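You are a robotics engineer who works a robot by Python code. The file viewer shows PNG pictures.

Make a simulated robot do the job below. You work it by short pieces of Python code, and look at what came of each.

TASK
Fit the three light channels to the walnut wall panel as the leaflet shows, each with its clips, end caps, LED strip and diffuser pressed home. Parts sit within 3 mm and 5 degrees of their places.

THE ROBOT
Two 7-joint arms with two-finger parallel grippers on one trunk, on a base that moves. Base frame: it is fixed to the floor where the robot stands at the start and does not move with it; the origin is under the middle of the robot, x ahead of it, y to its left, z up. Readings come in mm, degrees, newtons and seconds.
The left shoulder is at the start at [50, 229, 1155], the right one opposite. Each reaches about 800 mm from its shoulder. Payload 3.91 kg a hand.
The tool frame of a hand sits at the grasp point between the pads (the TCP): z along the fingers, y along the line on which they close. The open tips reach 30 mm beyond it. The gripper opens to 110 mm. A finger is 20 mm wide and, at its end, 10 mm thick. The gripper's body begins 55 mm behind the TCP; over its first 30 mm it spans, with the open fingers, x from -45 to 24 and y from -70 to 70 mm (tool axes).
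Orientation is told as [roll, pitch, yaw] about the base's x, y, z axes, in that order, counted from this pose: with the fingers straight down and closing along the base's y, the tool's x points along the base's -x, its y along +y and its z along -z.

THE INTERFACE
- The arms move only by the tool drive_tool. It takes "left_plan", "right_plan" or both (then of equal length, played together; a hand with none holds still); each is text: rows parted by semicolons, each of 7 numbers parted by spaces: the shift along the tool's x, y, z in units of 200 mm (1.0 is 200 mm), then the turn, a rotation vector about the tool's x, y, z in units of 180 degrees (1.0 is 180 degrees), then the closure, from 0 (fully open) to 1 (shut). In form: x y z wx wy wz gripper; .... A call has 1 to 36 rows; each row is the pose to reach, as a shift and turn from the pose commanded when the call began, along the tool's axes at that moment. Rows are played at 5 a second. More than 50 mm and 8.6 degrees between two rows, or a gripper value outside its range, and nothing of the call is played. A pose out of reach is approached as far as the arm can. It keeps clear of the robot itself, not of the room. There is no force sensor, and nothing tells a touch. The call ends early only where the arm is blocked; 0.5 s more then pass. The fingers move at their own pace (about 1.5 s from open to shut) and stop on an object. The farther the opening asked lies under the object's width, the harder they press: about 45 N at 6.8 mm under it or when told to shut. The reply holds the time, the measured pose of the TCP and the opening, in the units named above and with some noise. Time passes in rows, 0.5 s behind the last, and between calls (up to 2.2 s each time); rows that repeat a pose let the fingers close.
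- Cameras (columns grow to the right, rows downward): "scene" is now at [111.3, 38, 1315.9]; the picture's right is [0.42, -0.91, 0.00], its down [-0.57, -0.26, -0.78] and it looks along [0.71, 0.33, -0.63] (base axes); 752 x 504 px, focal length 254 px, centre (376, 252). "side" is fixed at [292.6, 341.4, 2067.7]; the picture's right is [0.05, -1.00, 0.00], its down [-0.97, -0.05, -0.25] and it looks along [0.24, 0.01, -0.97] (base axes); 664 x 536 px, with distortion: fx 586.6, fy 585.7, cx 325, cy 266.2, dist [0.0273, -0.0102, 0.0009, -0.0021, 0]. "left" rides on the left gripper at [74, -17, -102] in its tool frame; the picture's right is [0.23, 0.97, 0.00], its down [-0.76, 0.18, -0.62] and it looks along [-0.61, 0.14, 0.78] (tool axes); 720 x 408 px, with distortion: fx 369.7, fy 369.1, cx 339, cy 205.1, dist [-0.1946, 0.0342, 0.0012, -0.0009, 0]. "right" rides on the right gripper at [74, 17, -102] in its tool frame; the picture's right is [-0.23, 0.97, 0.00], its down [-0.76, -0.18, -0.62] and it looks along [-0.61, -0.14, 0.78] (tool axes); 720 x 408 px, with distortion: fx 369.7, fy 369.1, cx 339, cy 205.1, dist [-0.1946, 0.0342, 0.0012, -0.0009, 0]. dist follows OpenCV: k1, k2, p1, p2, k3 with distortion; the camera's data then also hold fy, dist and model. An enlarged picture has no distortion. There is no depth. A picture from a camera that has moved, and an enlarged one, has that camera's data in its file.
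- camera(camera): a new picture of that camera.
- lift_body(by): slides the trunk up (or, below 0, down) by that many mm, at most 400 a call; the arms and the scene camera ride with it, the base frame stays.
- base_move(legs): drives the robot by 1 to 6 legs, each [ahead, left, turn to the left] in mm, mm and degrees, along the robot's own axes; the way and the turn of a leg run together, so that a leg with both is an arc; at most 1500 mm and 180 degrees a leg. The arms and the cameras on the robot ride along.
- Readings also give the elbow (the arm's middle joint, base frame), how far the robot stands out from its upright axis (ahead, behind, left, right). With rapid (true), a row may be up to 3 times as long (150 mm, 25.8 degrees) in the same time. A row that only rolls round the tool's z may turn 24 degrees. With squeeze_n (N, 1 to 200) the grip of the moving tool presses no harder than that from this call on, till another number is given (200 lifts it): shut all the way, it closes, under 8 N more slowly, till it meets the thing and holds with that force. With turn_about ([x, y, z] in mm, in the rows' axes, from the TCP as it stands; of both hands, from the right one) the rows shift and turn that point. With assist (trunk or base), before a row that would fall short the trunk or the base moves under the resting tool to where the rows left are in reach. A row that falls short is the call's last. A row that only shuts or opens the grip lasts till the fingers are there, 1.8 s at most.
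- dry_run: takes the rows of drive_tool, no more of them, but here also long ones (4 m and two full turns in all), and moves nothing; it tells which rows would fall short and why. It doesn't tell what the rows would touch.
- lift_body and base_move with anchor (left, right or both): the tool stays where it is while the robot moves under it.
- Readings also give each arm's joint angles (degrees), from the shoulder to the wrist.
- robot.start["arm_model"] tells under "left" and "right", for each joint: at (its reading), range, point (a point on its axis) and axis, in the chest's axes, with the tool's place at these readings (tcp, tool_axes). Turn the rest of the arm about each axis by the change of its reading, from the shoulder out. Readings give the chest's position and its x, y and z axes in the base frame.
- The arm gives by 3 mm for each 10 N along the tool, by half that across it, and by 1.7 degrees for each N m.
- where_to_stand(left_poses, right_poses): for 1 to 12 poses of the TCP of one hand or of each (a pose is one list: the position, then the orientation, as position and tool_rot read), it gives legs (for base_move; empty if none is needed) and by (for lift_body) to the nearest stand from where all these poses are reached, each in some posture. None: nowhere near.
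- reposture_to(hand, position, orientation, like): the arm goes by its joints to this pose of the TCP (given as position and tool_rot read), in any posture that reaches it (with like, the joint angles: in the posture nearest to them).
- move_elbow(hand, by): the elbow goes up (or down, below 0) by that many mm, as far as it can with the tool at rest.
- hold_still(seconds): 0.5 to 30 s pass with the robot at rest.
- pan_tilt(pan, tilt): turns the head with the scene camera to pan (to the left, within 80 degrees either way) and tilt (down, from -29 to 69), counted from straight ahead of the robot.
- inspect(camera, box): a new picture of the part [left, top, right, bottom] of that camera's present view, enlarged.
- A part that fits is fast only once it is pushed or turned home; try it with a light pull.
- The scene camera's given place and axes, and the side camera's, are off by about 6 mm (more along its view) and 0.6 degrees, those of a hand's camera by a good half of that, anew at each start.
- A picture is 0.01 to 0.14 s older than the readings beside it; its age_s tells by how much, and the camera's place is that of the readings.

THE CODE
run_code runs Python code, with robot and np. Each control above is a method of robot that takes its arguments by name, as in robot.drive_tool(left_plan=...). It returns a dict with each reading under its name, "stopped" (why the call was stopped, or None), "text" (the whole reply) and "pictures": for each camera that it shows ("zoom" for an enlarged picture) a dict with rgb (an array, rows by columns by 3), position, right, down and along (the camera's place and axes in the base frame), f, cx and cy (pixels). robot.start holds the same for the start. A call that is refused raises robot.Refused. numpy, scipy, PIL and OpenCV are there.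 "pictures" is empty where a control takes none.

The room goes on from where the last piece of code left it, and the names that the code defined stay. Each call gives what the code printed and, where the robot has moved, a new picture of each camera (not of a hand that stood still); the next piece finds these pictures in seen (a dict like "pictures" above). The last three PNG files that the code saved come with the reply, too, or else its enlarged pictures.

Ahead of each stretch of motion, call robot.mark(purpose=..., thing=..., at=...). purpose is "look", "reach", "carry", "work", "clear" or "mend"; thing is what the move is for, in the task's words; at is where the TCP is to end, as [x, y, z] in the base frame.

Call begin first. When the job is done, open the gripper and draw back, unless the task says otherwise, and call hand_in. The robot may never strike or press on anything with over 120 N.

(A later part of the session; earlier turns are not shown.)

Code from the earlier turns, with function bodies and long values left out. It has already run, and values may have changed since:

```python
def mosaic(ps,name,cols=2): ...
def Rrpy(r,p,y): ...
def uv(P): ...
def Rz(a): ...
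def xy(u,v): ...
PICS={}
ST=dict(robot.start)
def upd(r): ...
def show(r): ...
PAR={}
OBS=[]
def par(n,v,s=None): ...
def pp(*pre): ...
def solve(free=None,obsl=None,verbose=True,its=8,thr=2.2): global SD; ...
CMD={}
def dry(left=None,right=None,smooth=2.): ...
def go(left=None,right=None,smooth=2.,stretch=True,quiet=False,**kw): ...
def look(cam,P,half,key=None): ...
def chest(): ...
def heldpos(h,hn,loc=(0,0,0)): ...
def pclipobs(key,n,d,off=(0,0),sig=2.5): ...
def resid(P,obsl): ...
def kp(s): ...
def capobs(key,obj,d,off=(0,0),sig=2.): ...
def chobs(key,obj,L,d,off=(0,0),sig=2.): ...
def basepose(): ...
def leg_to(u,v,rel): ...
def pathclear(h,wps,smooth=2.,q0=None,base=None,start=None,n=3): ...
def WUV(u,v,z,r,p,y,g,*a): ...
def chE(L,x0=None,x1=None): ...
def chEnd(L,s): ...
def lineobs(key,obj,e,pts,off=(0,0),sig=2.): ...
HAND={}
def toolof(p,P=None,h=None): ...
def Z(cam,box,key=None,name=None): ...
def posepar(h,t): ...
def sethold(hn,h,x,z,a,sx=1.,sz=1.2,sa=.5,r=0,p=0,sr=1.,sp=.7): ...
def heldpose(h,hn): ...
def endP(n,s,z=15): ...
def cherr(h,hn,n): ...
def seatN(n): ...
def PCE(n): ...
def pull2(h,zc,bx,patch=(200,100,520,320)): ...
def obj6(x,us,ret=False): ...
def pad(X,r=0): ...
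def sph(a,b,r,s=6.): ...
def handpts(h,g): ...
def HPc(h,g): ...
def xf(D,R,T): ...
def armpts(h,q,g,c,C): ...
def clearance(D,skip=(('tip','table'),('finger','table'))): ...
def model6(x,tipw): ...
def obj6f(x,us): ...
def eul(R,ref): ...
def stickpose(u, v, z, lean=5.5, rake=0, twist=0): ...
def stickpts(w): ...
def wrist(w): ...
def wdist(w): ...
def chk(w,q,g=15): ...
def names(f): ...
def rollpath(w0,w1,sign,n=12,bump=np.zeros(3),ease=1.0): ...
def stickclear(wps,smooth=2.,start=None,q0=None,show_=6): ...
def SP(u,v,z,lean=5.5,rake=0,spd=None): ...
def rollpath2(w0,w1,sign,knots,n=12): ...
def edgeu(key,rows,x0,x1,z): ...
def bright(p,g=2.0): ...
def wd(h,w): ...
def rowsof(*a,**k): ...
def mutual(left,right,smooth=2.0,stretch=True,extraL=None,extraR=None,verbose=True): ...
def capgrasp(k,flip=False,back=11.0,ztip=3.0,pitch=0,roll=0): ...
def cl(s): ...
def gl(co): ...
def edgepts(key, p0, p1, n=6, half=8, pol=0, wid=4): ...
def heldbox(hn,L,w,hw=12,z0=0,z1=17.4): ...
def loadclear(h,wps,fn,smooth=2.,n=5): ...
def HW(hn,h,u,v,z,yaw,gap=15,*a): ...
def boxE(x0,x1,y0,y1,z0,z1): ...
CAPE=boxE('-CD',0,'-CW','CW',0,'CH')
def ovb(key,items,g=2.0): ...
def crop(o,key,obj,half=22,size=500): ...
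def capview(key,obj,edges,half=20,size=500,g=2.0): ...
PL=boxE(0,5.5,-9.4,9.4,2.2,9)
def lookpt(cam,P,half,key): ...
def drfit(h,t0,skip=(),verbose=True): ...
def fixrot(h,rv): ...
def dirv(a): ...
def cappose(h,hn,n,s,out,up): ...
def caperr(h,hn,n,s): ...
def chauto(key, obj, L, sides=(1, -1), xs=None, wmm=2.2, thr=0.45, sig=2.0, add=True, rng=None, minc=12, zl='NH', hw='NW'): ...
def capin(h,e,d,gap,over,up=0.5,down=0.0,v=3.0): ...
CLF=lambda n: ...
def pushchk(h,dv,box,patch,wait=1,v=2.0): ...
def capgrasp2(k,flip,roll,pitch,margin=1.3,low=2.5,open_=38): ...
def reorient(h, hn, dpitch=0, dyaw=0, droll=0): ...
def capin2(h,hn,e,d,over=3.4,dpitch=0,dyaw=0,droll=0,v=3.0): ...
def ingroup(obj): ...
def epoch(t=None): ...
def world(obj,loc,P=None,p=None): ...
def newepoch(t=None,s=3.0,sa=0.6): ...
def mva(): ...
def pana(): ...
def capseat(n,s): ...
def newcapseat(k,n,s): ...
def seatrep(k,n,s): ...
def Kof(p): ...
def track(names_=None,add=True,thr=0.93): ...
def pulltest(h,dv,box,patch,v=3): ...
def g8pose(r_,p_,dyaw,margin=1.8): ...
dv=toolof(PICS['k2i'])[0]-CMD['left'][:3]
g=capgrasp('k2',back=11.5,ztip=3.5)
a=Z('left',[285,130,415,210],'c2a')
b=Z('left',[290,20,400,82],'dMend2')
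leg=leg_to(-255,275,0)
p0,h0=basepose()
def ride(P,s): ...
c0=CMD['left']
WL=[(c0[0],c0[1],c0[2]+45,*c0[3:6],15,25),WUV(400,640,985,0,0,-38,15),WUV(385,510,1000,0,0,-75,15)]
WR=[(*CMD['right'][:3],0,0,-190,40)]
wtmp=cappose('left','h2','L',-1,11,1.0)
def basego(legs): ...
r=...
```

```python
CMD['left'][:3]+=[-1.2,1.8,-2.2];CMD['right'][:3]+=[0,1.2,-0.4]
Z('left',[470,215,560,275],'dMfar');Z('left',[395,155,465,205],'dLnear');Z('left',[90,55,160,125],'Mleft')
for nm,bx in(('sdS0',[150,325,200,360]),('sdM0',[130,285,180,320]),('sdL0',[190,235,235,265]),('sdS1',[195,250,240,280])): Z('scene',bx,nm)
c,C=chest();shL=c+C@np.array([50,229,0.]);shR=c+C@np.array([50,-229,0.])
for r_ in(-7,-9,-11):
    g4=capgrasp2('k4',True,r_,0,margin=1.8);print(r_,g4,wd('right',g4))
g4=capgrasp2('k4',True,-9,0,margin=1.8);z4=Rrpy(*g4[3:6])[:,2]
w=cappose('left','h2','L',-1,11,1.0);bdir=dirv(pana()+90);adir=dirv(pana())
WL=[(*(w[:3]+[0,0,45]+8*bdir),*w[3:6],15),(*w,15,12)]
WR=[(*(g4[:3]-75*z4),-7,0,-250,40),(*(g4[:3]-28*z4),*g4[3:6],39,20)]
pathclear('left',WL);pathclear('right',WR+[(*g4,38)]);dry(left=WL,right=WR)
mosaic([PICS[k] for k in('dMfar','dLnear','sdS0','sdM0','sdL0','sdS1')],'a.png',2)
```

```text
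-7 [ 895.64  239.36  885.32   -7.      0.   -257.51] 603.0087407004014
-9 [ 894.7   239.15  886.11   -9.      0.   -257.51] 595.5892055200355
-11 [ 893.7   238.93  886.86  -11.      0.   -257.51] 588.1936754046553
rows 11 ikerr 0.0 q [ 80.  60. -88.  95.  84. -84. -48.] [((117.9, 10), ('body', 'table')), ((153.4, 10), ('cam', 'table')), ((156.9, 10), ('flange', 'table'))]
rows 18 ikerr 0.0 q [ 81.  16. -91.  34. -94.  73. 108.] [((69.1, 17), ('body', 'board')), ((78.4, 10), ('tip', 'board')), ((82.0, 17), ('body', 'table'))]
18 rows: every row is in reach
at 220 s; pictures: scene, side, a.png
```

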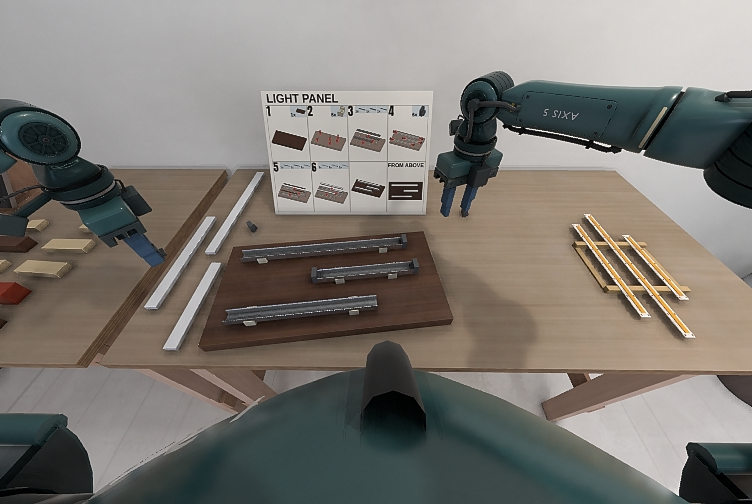

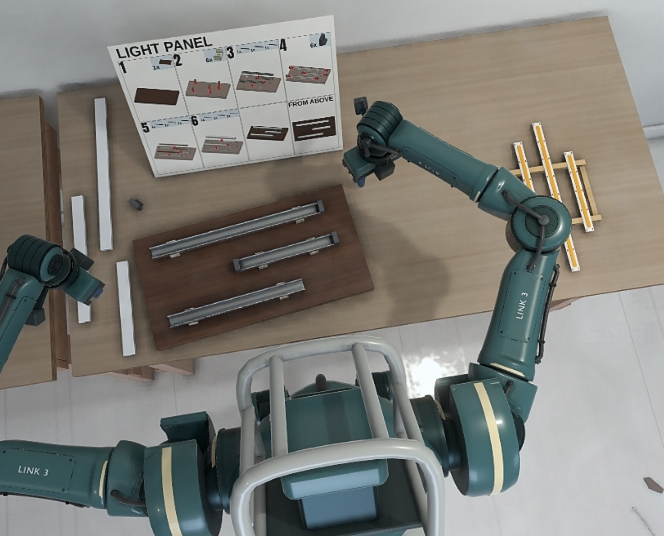

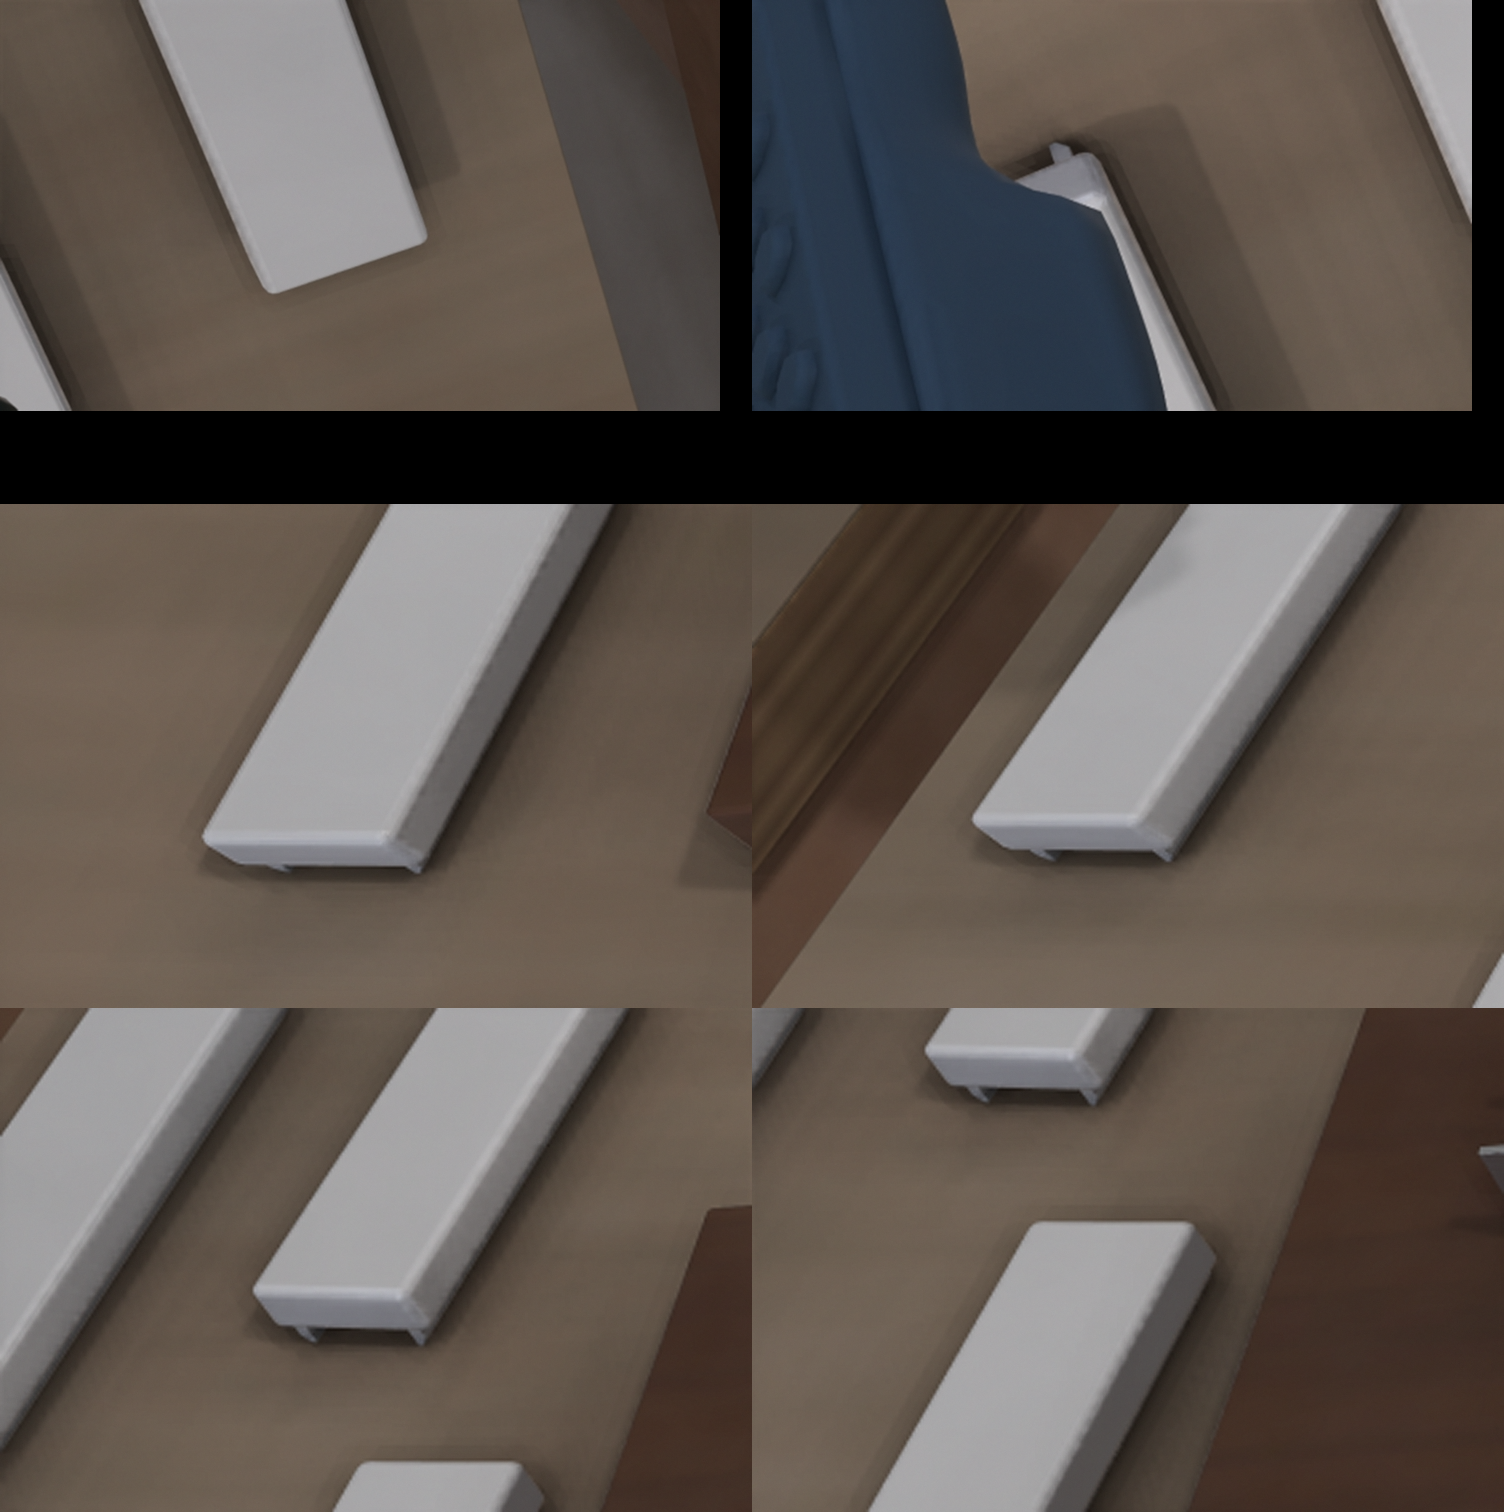

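```python
robot.mark(purpose='carry',thing='end cap 4',at=[float(x) for x in w[:3]])
r=go(left=WL,right=WR)
a=Z('left',[270,140,450,262],'c2b');Z('left',[0,0,300,225],'c2c');b=look('scene',capseat('L',-1)[0]+6*bdir+[0,0,8],24,'c2d');c_=look('side',capseat('L',-1)[0]+6*bdir+[0,0,8],24,'c2e')
mosaic([bright(a,1.4),ovb('c2b',[('h2',CAPE),('fL',chEnd('LL','-')+chE('LL',None,'-100'))],1.4),bright(b,1.6),ovb('c2d',[('h2',CAPE+PL),('fL',chEnd('LL','-'))],1.6),c_,PICS['c2c']],'a.png',2);caperr('left','h2','L',-1)
```

```text
t223.7 left cmd [590.67 744.94 912.64   0.03   0.03 -70.85] gap 22.7 | meas-cmd [ 0.33 -0.44 -1.94] [0.07 0.27 0.25] cam-cmd [ 1.25 -0.19 -1.18] [0.21 0.29 0.43] q [99, 58, -114, 95, 93, -74, -47]
t223.7 right cmd [ 890.42  238.2   913.76   -9.      0.   -257.51] gap 39.0 | meas-cmd [1.58 0.4  2.04] [0.   0.1  0.21] cam-cmd [-0.3   0.27 -1.12] [0.05 0.03 0.06] q [89, 18, -105, 39, -82, 71, 110]
gap 10.63 lateral 0.25 up -1.00 yaw 0.25 nose-up -0.27 roll 0.07
at 224 s; pictures: scene, right, left, side, a.png
```

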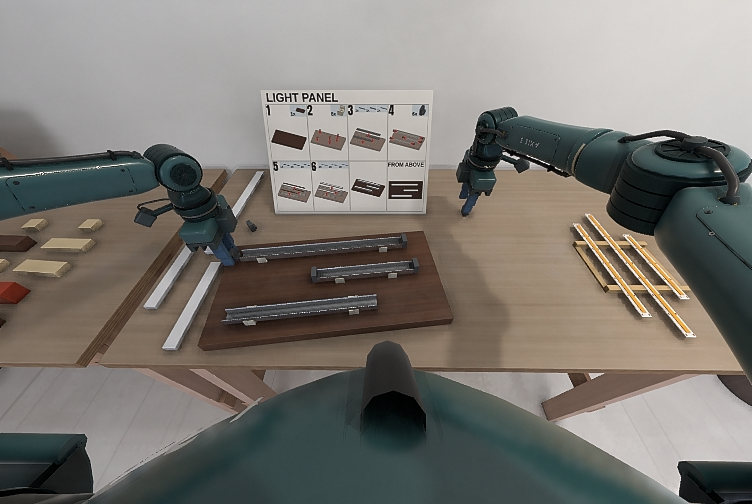

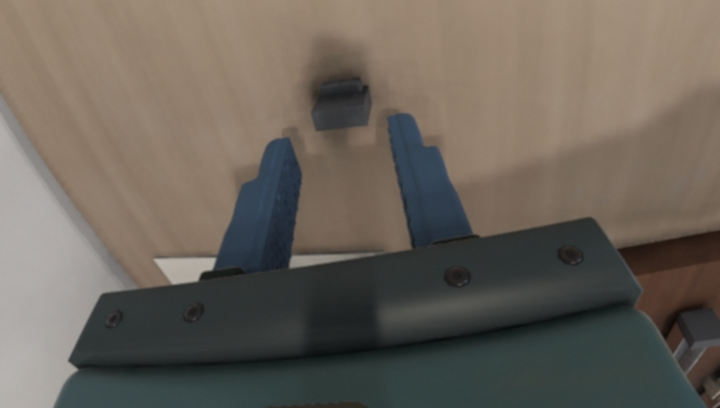

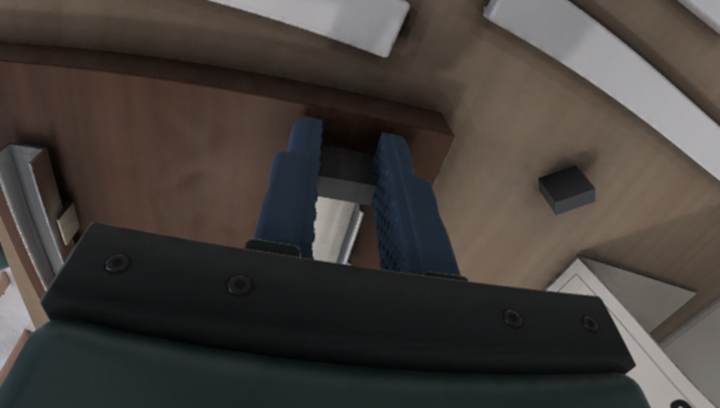

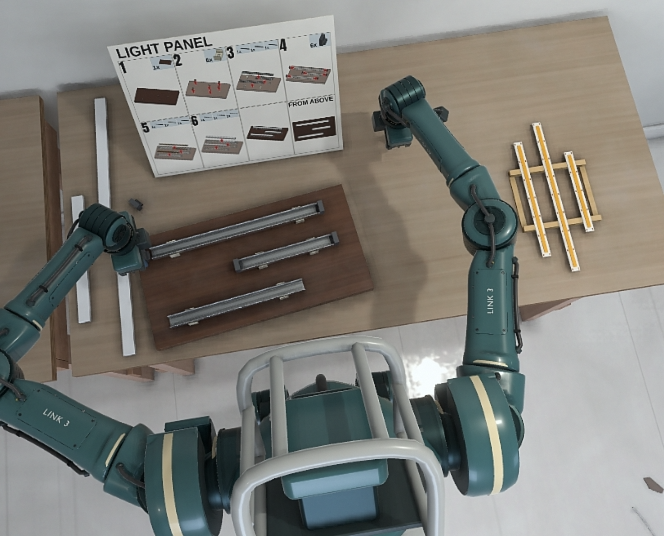

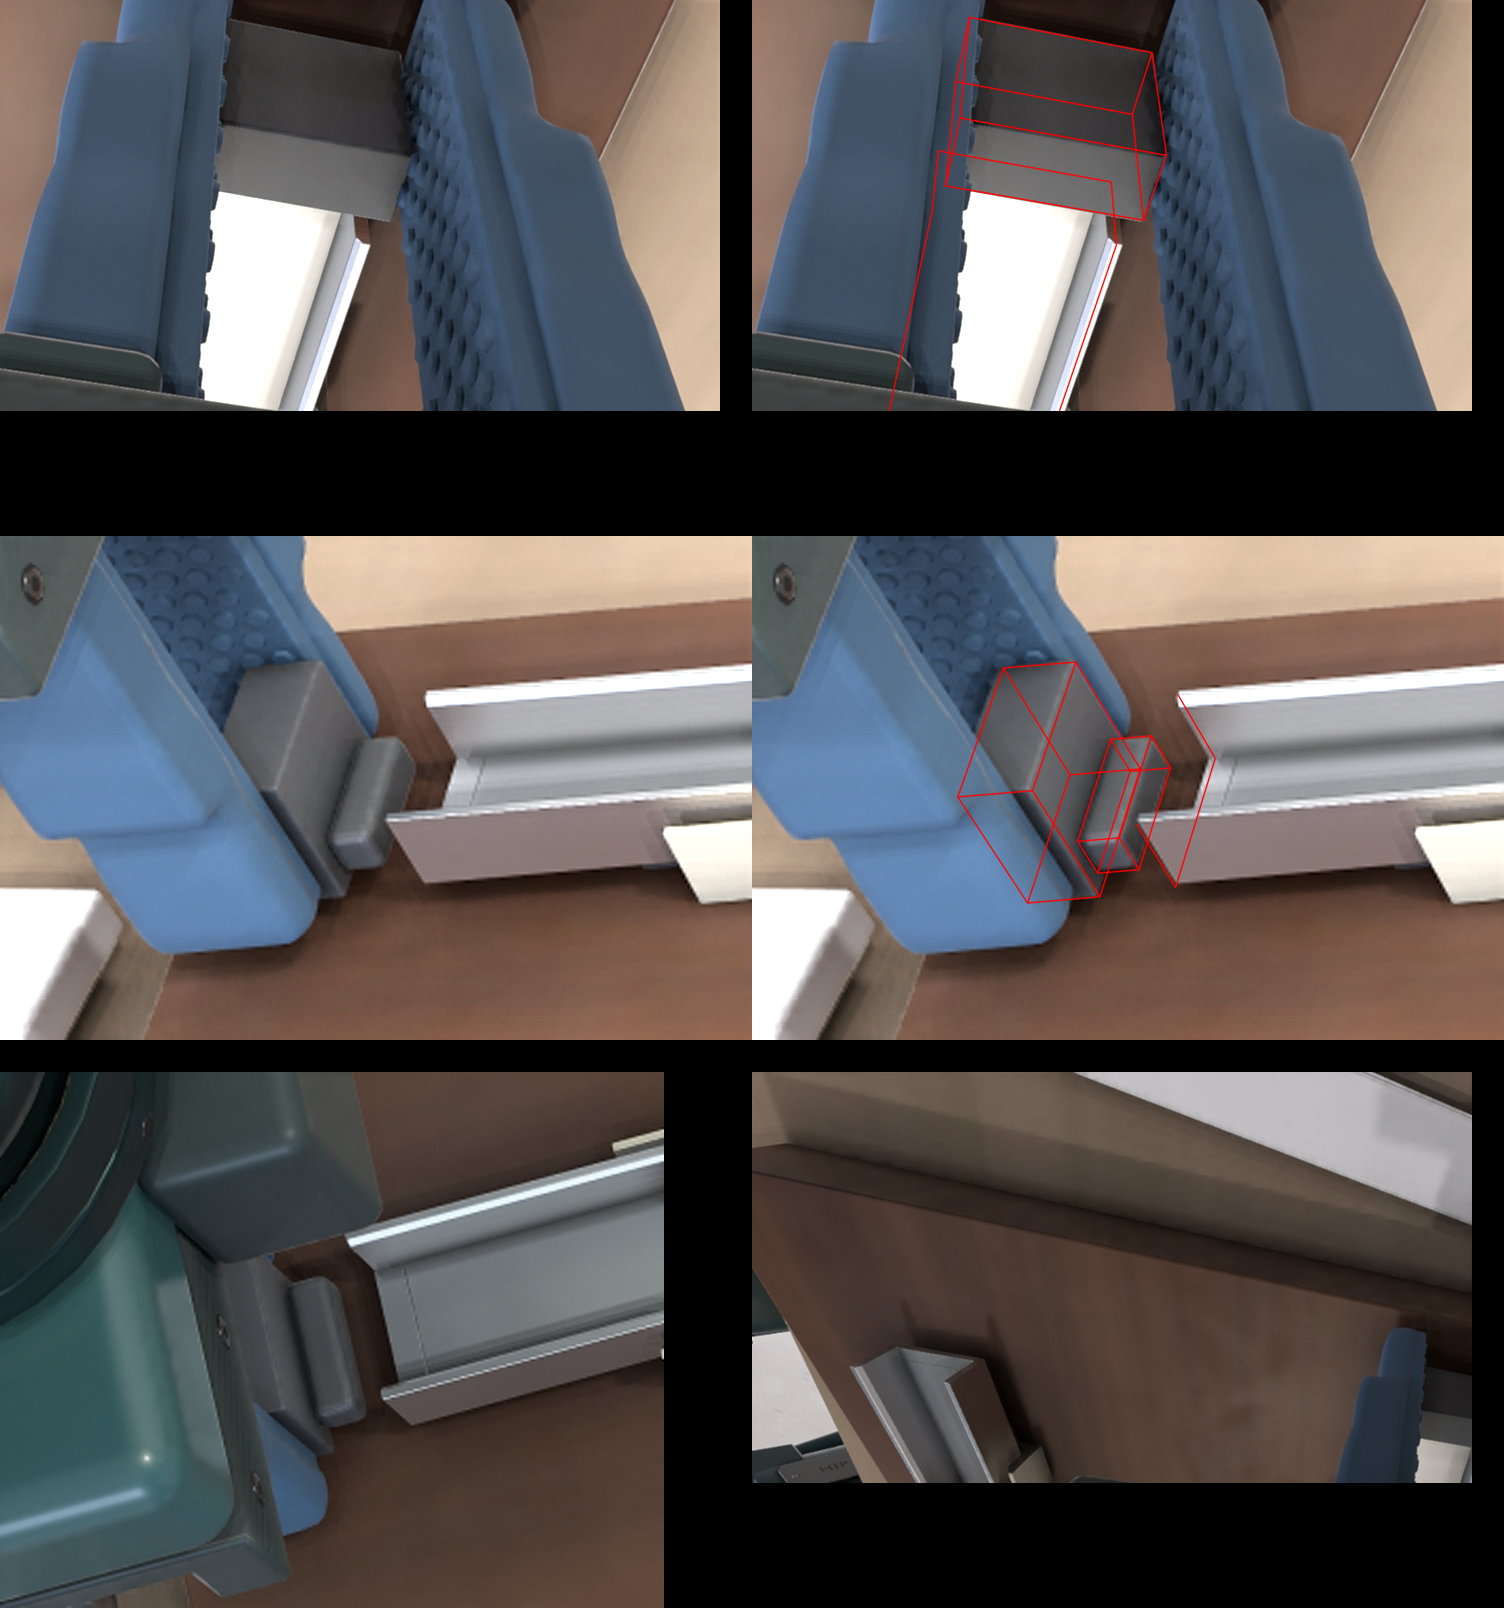

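```python
chobs('c2b','fL','LL',{'-+t':(370,245)});capobs('c2b','h2',{'f+t':(390,221),'b+b':(400,52),'b+t':(412,156)});chauto('c2b','fL','LL',sides=(1,),xs=np.arange(-177,-145,4.),wmm=3)
capobs('c2d','h2',{'f+t':(320,660),'f-t':(276,790),'f-b':(345,897)},(0,536),2.5);chobs('c2d','fL','LL',{'-+t':(427,692),'--t':(387,821),'--b':(426,883)},(0,536),2.5);pclipobs('c2d','L1',{'t-+':(664,833),'b-+':(703,904)},(0,536),3)
capobs('c2e','h2',{'f-b':(333,1451)},(0,1072),2.5);chobs('c2e','fL','LL',{'-+t':(346,1237),'--t':(383,1398),'--b':(413,1425)},(0,1072),2.5)
chobs('c2c','fM','LM',{'--t':(851,1367),'-+t':(951,1381),'-+b':(985,1359),'--b':(897,1347)},(752,1072),2.5)
solve(thr=2.6);pp('h2');e,d,dy=caperr('left','h2','L',-1)
```

```text
c2b fL 1 n 7 / 7 dev mm [-0.66 -0.66 -0.66 -0.67]
rms 0.54 it 6
  big r3 hF ('-sa', 'sb', 'tb') [-5.04  1.46]
  big r4d cD ('-A', 'B', 'H') [-2.65 -4.77]
  big side30a pan ('S1a-A', 'S1b+B', 'PT+H') [1.4  5.04]
  big side30a pan ('S1a-A', 'S1b-B', 'PT+H') [-0.59  5.27]
  big c5a h5 ('0', 'CW', 'CH') [-14.52  -1.56]
  big c5a h5 ('-CD', 'CW', 'CH') [-12.37  -2.27]
  big c5a h5 ('0', '-CW', 'CH') [3.36 5.58]
  big c5b fL ((np.float64(-180.04909181344317), np.float64(-11.953980882776234), np.float64(17.41438473494917)), (np.float64(180.04909181344317), np.float64(-11.953980882776234), np.float64(17.41438473494917))) [6.28 0.  ]
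  big c5b fL ((np.float64(-180.04909181344317), np.float64(-11.953980882776234), np.float64(17.41438473494917)), (np.float64(180.04909181344317), np.float64(-11.953980882776234), np.float64(17.41438473494917))) [5.85 0.  ]
  big c5b fL ((np.float64(-180.04909181344317), np.float64(-11.953980882776234), np.float64(17.41438473494917)), (np.float64(180.04909181344317), np.float64(-11.953980882776234), np.float64(17.41438473494917))) [6.08 0.  ]
h2.x=11.84(0.27); h2.y=0.07(0.16); h2.z=-32.62(0.38); h2.r=0.14(0.34); h2.p=-0.00(0.36); h2.a=0.15(0.38)
gap 10.97 lateral -0.58 up -0.38 yaw 0.27 nose-up -0.30 roll 0.22
at 224 s; pictures: none, as the robot has not moved
```

```python
def dropbig(thr=2.6):
    r_=resid(PAR,OBS);keep=[o for o,e_ in zip(OBS,r_) if np.linalg.norm(e_)<=thr];print('dropped',len(OBS)-len(keep));OBS[:]=keep
dropbig();solve(verbose=False);e,d,dy=caperr('left','h2','L',-1)
seat,W=capin2('left','h2',e,d,over=3.2,dyaw=-0.2)
pl=seat.copy();pl[:3]-=1.1*d
robot.mark(purpose='work',thing='end cap 4 (push into the long channel, light pull)',at=[float(x) for x in seat[:3]])
r=go(left=W+[(*pl,3),('wait',1)],smooth=0.5)
newepoch();a=Z('left',[270,140,450,262],'c2f');Z('left',[0,0,300,225],'c2g');b=look('scene',capseat('L',-1)[0]+[0,0,8],24,'c2h');c_=look('side',capseat('L',-1)[0]+[0,0,8],24,'c2i');track()
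mosaic([bright(a,1.4),PICS['c2g'],bright(b,1.6),bright(c_,1.4)],'a.png',2)
```

```text
dropped 10
gap 10.98 lateral -0.61 up -0.33 yaw 0.28 nose-up -0.31 roll 0.21
t226.0 left cmd [594.43 736.19 913.27   0.03   0.03 -71.05] gap 22.7 | meas-cmd [-0.23 -2.09 -2.17] [-0.53  0.27 -0.05] cam-cmd [ 0.72 -0.99 -2.69] [-0.48  0.43  0.25] q [99, 56, -113, 94, 94, -74, -46]
{'S1': [-4.96, 0.34, 0.99], 'S2': [-4.98, -1.19, 0.97], 'M2': [-3.8, -0.61, 0.98], 'L1': [-5.28, 2.33, 0.98]}
at 226 s; pictures: scene, left, side, a.png
```

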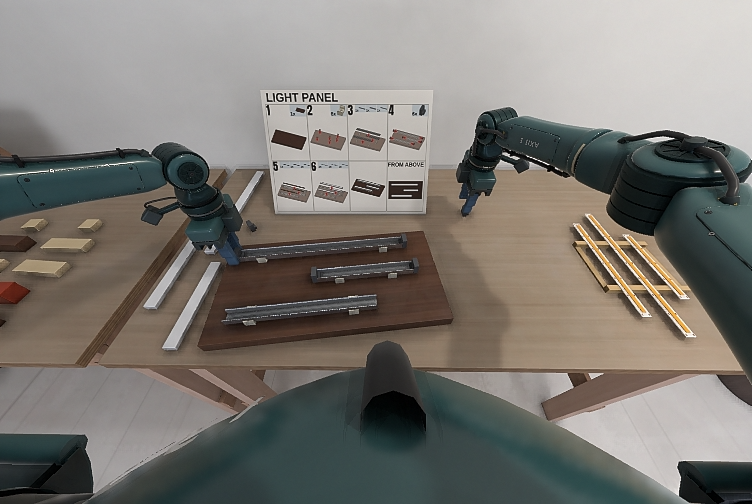

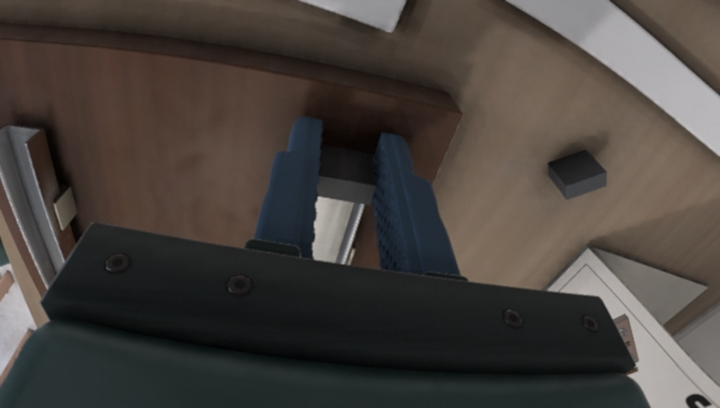

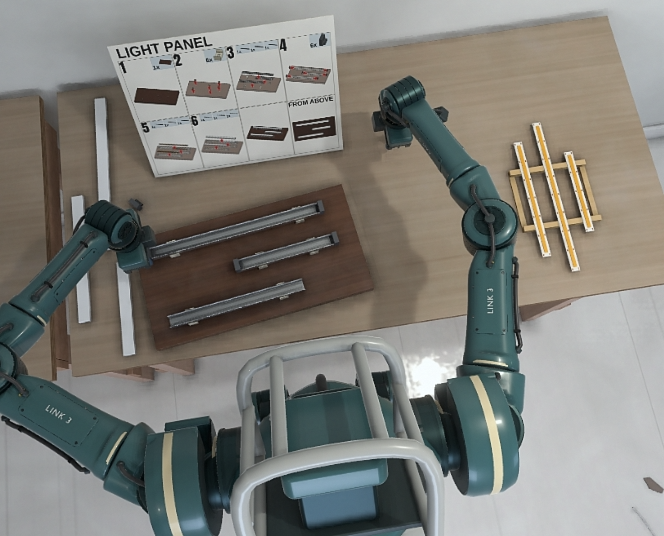

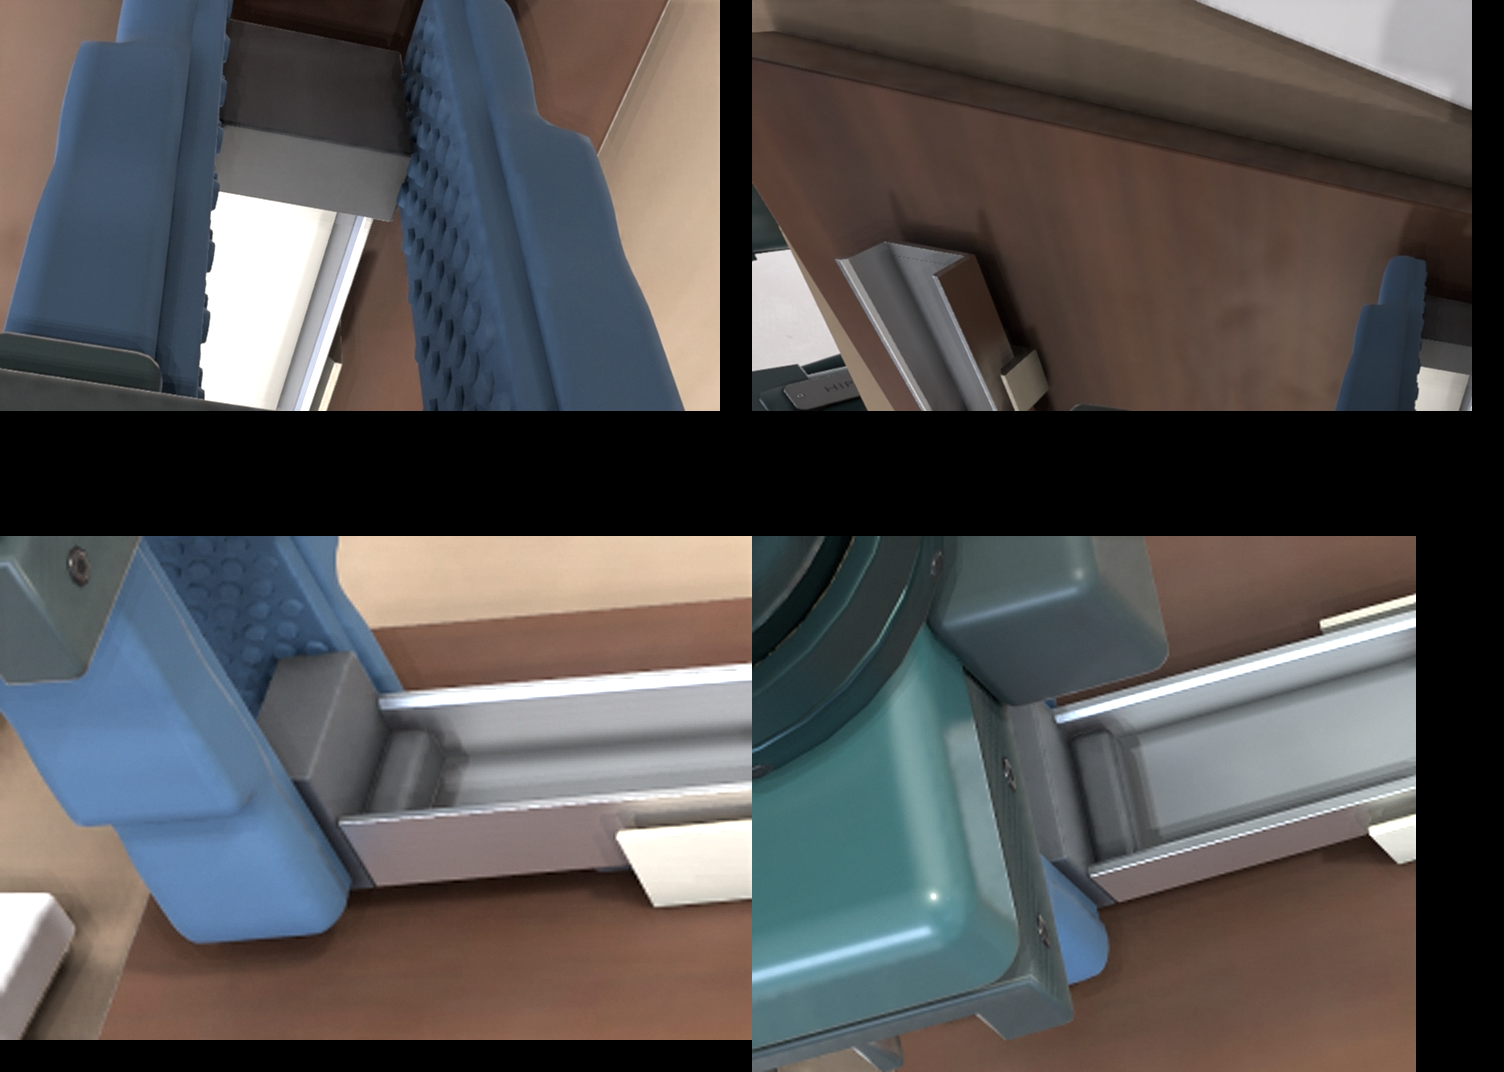

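```python
capobs('c2h','h2',{'f+t':(351,651),'f-t':(307,779),'f-b':(373,887)},(0,536),2.5);chobs('c2h','fL','LL',{'-+t':(380,696),'--t':(340,824),'--b':(377,886)},(0,536),2.5)
chobs('c2g','fM','LM',{'--t':(837,259),'-+t':(938,278),'-+b':(974,255),'--b':(884,241)},(752,0),2.5);pclipobs('c2f','L1',{'t++':(342,364)})
solve(verbose=False);caperr('left','h2','L',-1);adv=(toolof(PICS['c2f'])[0]-toolof(PICS['c2b'])[0])@d;print('advance',adv,'cmd',(CMD['left'][:3]-w[:3])@d)
if adv-(CMD['left'][:3]-w[:3])@d>0.7:
    g3=capgrasp('k3',back=11.5,ztip=3.5);c0=CMD['left'].copy();c0[:3]+=1.2*d
    W=[(*c0[:6],40),('wait',2),(*(c0[:3]-5*d+[0,0,42]),*c0[3:6],40,20),(*(g3[:3]+[-15,-3,62]),0,0,-39,41),(*(g3[:3]+[0,0,30]),*g3[3:6],41,20)]
    pathclear('left',W)
    robot.mark(purpose='reach',thing='end cap 5',at=[float(x) for x in g3[:3]])
    r=go(left=W)
    a=look('left',world('k3',(-4,0,10)),24,'k3i');b=look('right',world('k4',(-4,0,10)),24,'k4i')
    mosaic([bright(a,1.6),ovb('k3i',[('k3',CAPE)],1.6),bright(b,1.6),ovb('k4i',[('k4',CAPE)],1.6)],'a.png',2)
```

```text
gap 0.59 lateral 0.09 up 0.03 yaw -0.22 nose-up -0.25 roll -0.34
advance 10.403202950772677 cmd 9.498796535534295
rows 12 ikerr 0.0 q [ 82.  38. -86.  53.  85. -85. -31.] [((76.8, 11), ('tip', 'board')), ((84.8, 11), ('finger', 'board')), ((86.6, 11), ('body', 'board'))]
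t229.3 left cmd [708.11 783.07 913.1    0.     0.   -34.5 ] gap 40.8 | meas-cmd [ 0.79 -0.57 -3.2 ] [-0.3  0.2  0.2] cam-cmd [ 0.96 -0.74 -3.06] [-0.34  0.28  0.45] q [91, 36, -109, 52, 103, -77, -32]
at 229 s; pictures: scene, left, side, a.png
```

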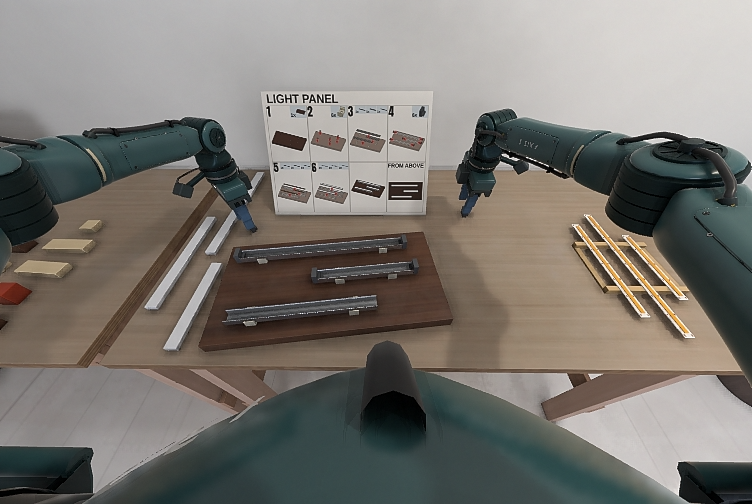

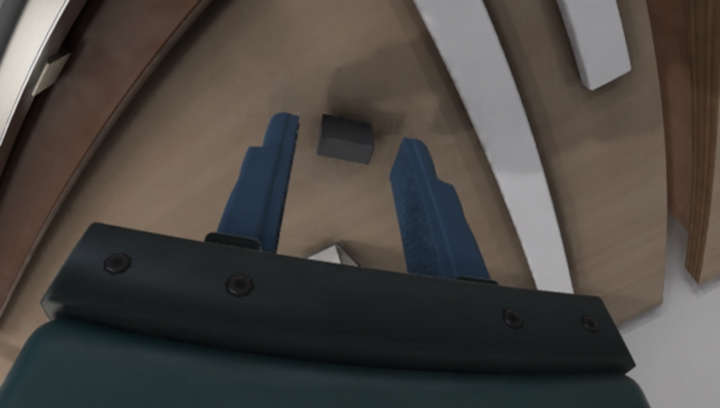

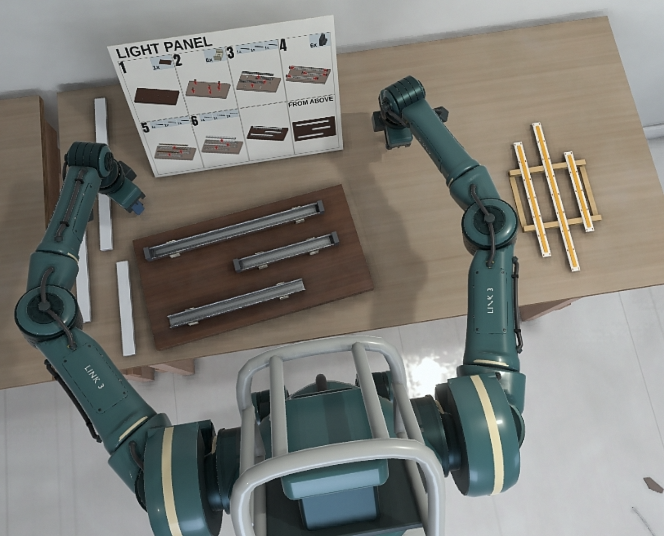

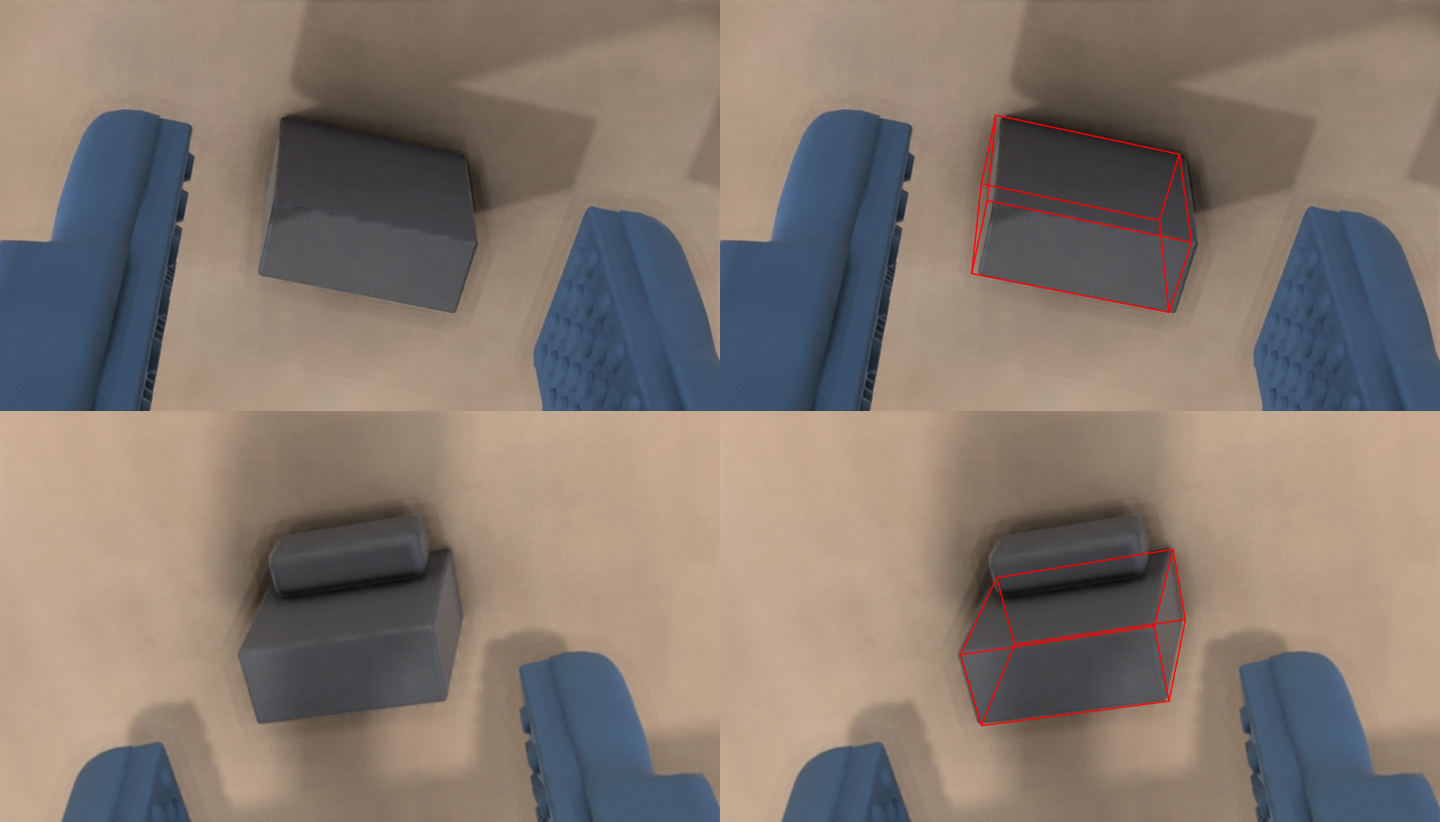

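```python
capobs('k3i','k3',{'b-b':(282,115),'b+b':(465,155),'b+t':(477,243),'f-t':(258,273),'f+t':(455,313)})
capobs('k4i','k4',{'f+t':(239,653),'b+t':(258,724),'f-t':(432,624),'b-t':(446,700),'f-b':(450,547),'b-b':(463,617)},(0,411))
solve(verbose=False)
for h,k in(('left','k3i'),('right','k4i')):
    dv=toolof(PICS[k])[0]-CMD[h][:3];print(h,dv);CMD[h][:3]+=dv
g=capgrasp('k3',back=11.5,ztip=3.5);g4=capgrasp2('k4',True,-9,0,margin=1.8,open_=36);print(g4)
r=go(left=[(*(g[:3]+[0,0,18]),*g[3:6],39,12),(*g,38,10),('wait',1),(*g,30),(*g,15),('wait',1)],right=[(*(g4[:3]-18*z4),*g4[3:6],37,12),(*g4,36,10),('wait',1),(*g4,29),(*g4,15),('wait',1)],smooth=0.7,stretch=False)
HAND['h3']='left';par('h3.x',11.5,0.8);par('h3.y',0,0.3);par('h3.z',-33.6,0.7);par('h3.r',0,0.6);par('h3.p',0,0.6);par('h3.a',0,0.7)
HAND['h4']='right';par('h4.x',-11.8,1.2);par('h4.y',0,0.3);par('h4.z',-35,1.0);par('h4.r',0,0.8);par('h4.p',0,2);par('h4.a',180,0.8)
a=Z('left',[285,130,415,210],'c3a');b=Z('right',[275,90,405,192],'c4a');mosaic([bright(a,2.2),ovb('c3a',[('h3',CAPE)],2.2),bright(b,1.8),ovb('c4a',[('h4',CAPE)],1.8)],'a.png',2)
```

```text
left [ 0.49 -1.16 -3.12]
right [1.41 0.3  0.66]
[ 894.76  239.1   885.79   -9.      0.   -257.52]
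t231.2 left cmd [708.14 783.09 883.09   0.     0.   -34.56] gap 23.0 | meas-cmd [-2.04  0.41  1.41] [-0.3   0.2  -0.14] cam-cmd [0.79 0.42 1.01] [-0.35  0.3   0.08] q [88, 35, -109, 50, 102, -74, -34]
t231.2 right cmd [ 894.76  239.1   885.79   -9.      0.   -257.52] gap 22.8 | meas-cmd [-1.16  0.8   0.01] [0.   0.   0.22] cam-cmd [-3.72  1.12 -2.81] [-0.02  0.04  0.2 ] q [85, 16, -104, 34, -82, 69, 107]
at 231 s; pictures: scene, right, left, side, a.png
```

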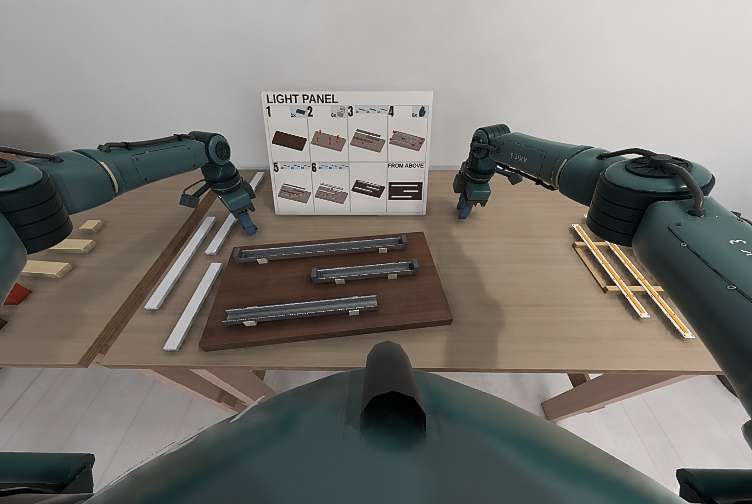

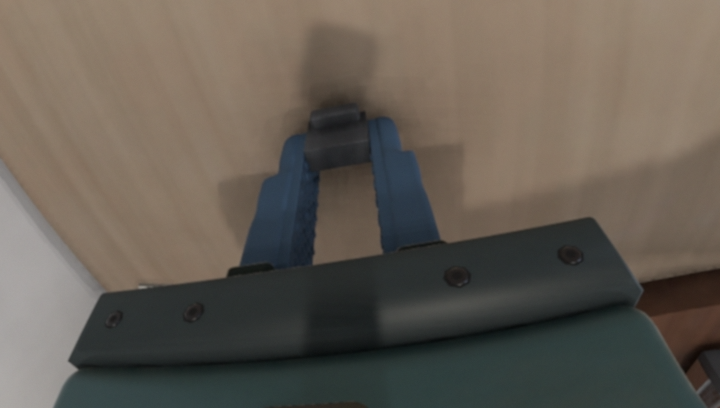

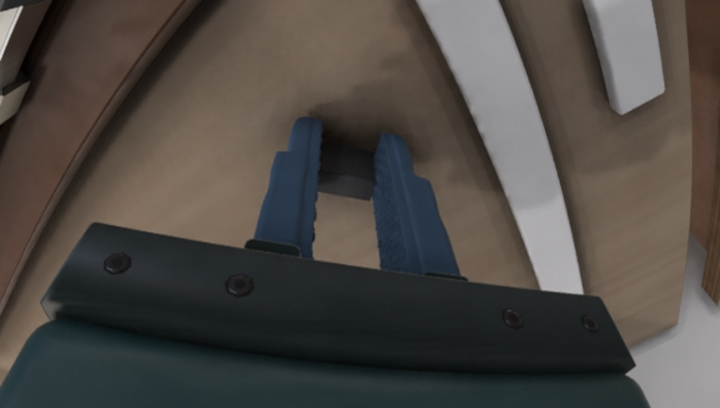

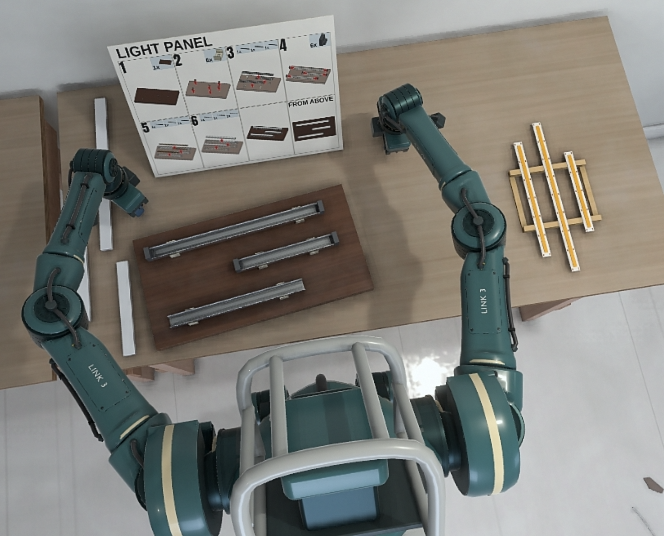

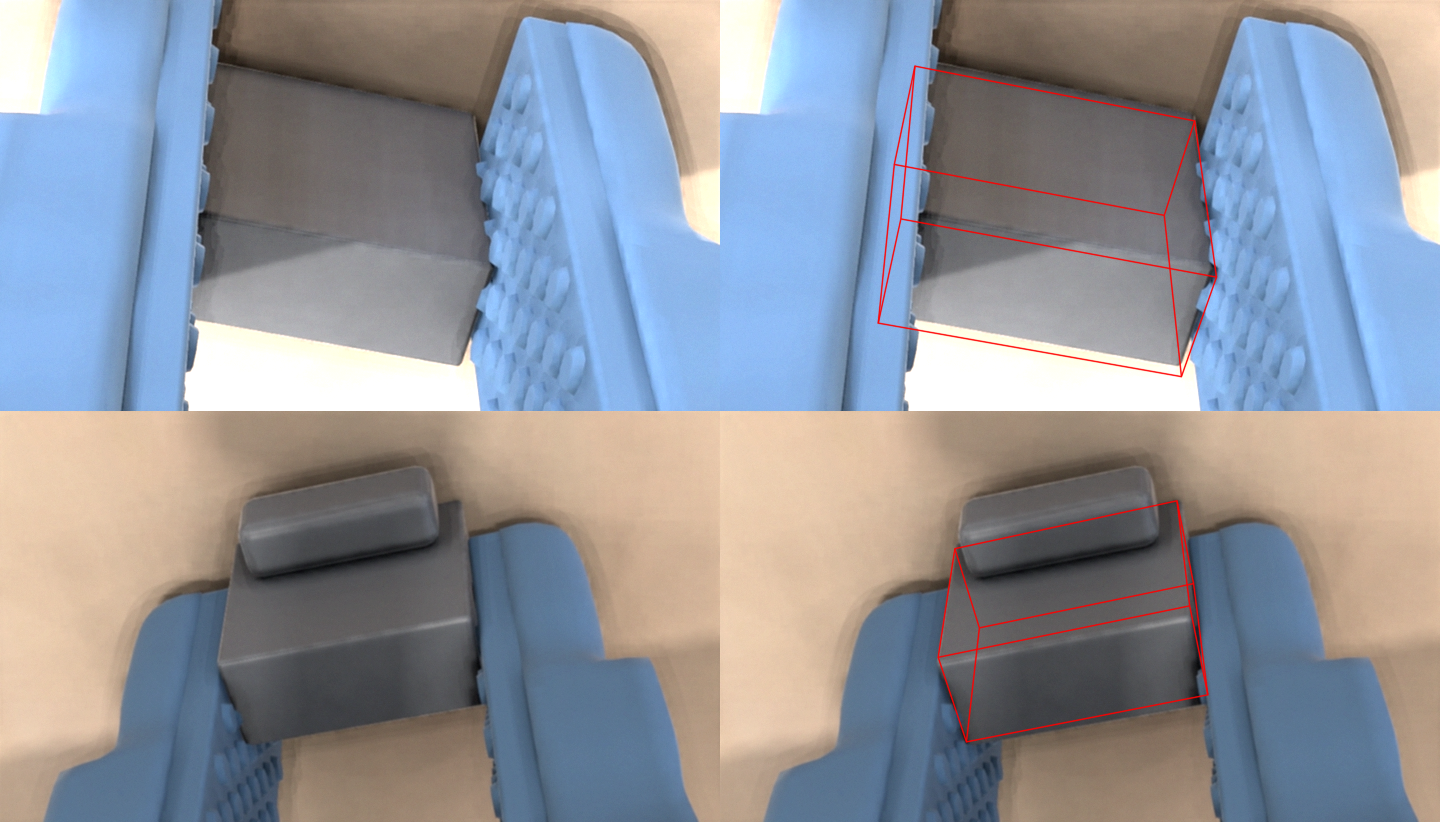

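```python
capobs('c3a','h3',{'b+b':(473,114),'b+t':(493,267),'f+t':(460,366)},sig=2.5)
lineobs('c3a','h3',(kp('b-b'),kp('b+b')),[(230,65),(350,89)]);lineobs('c3a','h3',(kp('f-t'),kp('f+t')),[(215,322),(340,344)])
capobs('c4a','h4',{'f+t':(219,662),'f-b':(460,500),'f-t':(469,616),'b+t':(247,744)},(0,411),2.5);lineobs('c4a','h4',(kp('b+t'),kp('b-t')),[(300,735),(460,706)],(0,411))
par('h3.z',-34.1,0.7);solve(verbose=False);pp('h3');pp('h4')
print([round(heldpos('right','h4',(x,y,0))[2]-PAR['zt'],2) for x in(0,-9.5) for y in(-11.8,11.8)],heldpos('left','h3')[2]-PAR['zt'])
wl=cappose('left','h3','M',-1,11,1.0);wr=cappose('right','h4','M',1,11,1.0)
if wr[5]<-260: wr[5]+=360
print(wl,wr)
cL=CMD['left'];cR=CMD['right']
WL=[(cL[0],cL[1],cL[2]+50,*cL[3:6],15,25),WUV(270,625,975,0,0,-48,15),(*(wl[:3]+[0,0,45]+8*bdir),*wl[3:6],15),(*wl,15,12)]
WR=[(*(cR[:3]-45*z4),*cR[3:6],15,25),WUV(300,70,985,0,0,-190,15),WUV(170,200,985,0,0,-105,15),(*(wr[:3]+[0,0,45]-6*bdir),*wr[3:6],15),(*wr,15,12)]
pathclear('left',WL);pathclear('right',WR);mutual(WL,WR);dry(left=WL,right=WR)
```

```text
h3.x=11.36(0.35); h3.y=-0.09(0.19); h3.z=-34.56(0.53); h3.r=0.18(0.42); h3.p=-0.23(0.42); h3.a=-0.03(0.45)
h4.x=-11.84(0.45); h4.y=0.11(0.19); h4.z=-35.02(0.69); h4.r=0.65(0.52); h4.p=1.97(0.85); h4.a=179.67(0.52)
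[np.float64(-0.16), np.float64(3.27), np.float64(-0.48), np.float64(2.95)] 0.2652118996028321
[451.53 690.22 914.48  -0.18   0.23 -70.78] [558.13 384.54 915.29  -0.65  -1.97 -70.45]
rows 15 ikerr 0.0 q [ 70.  78. -82. 129.  79. -84. -31.] [((70.7, 0), ('tip', 'board')), ((75.3, 0), ('body', 'board')), ((75.9, 0), ('finger', 'board'))]
rows 31 ikerr 0.0 q [  92.   17. -104.  107.  -92.   79.   -7.] [((71.5, 0), ('body', 'board')), ((87.9, 3), ('tip', 'board')), ((88.1, 0), ('body', 'table'))]
mutual [458 458 458 458 458 458 458 458 457 452 445 435 421 407 393 379 364 350
 336 322 310 282 253 225 201 183 176 172 169 167 166]
31 rows: every row is in reach
at 231 s; pictures: scene, side
```

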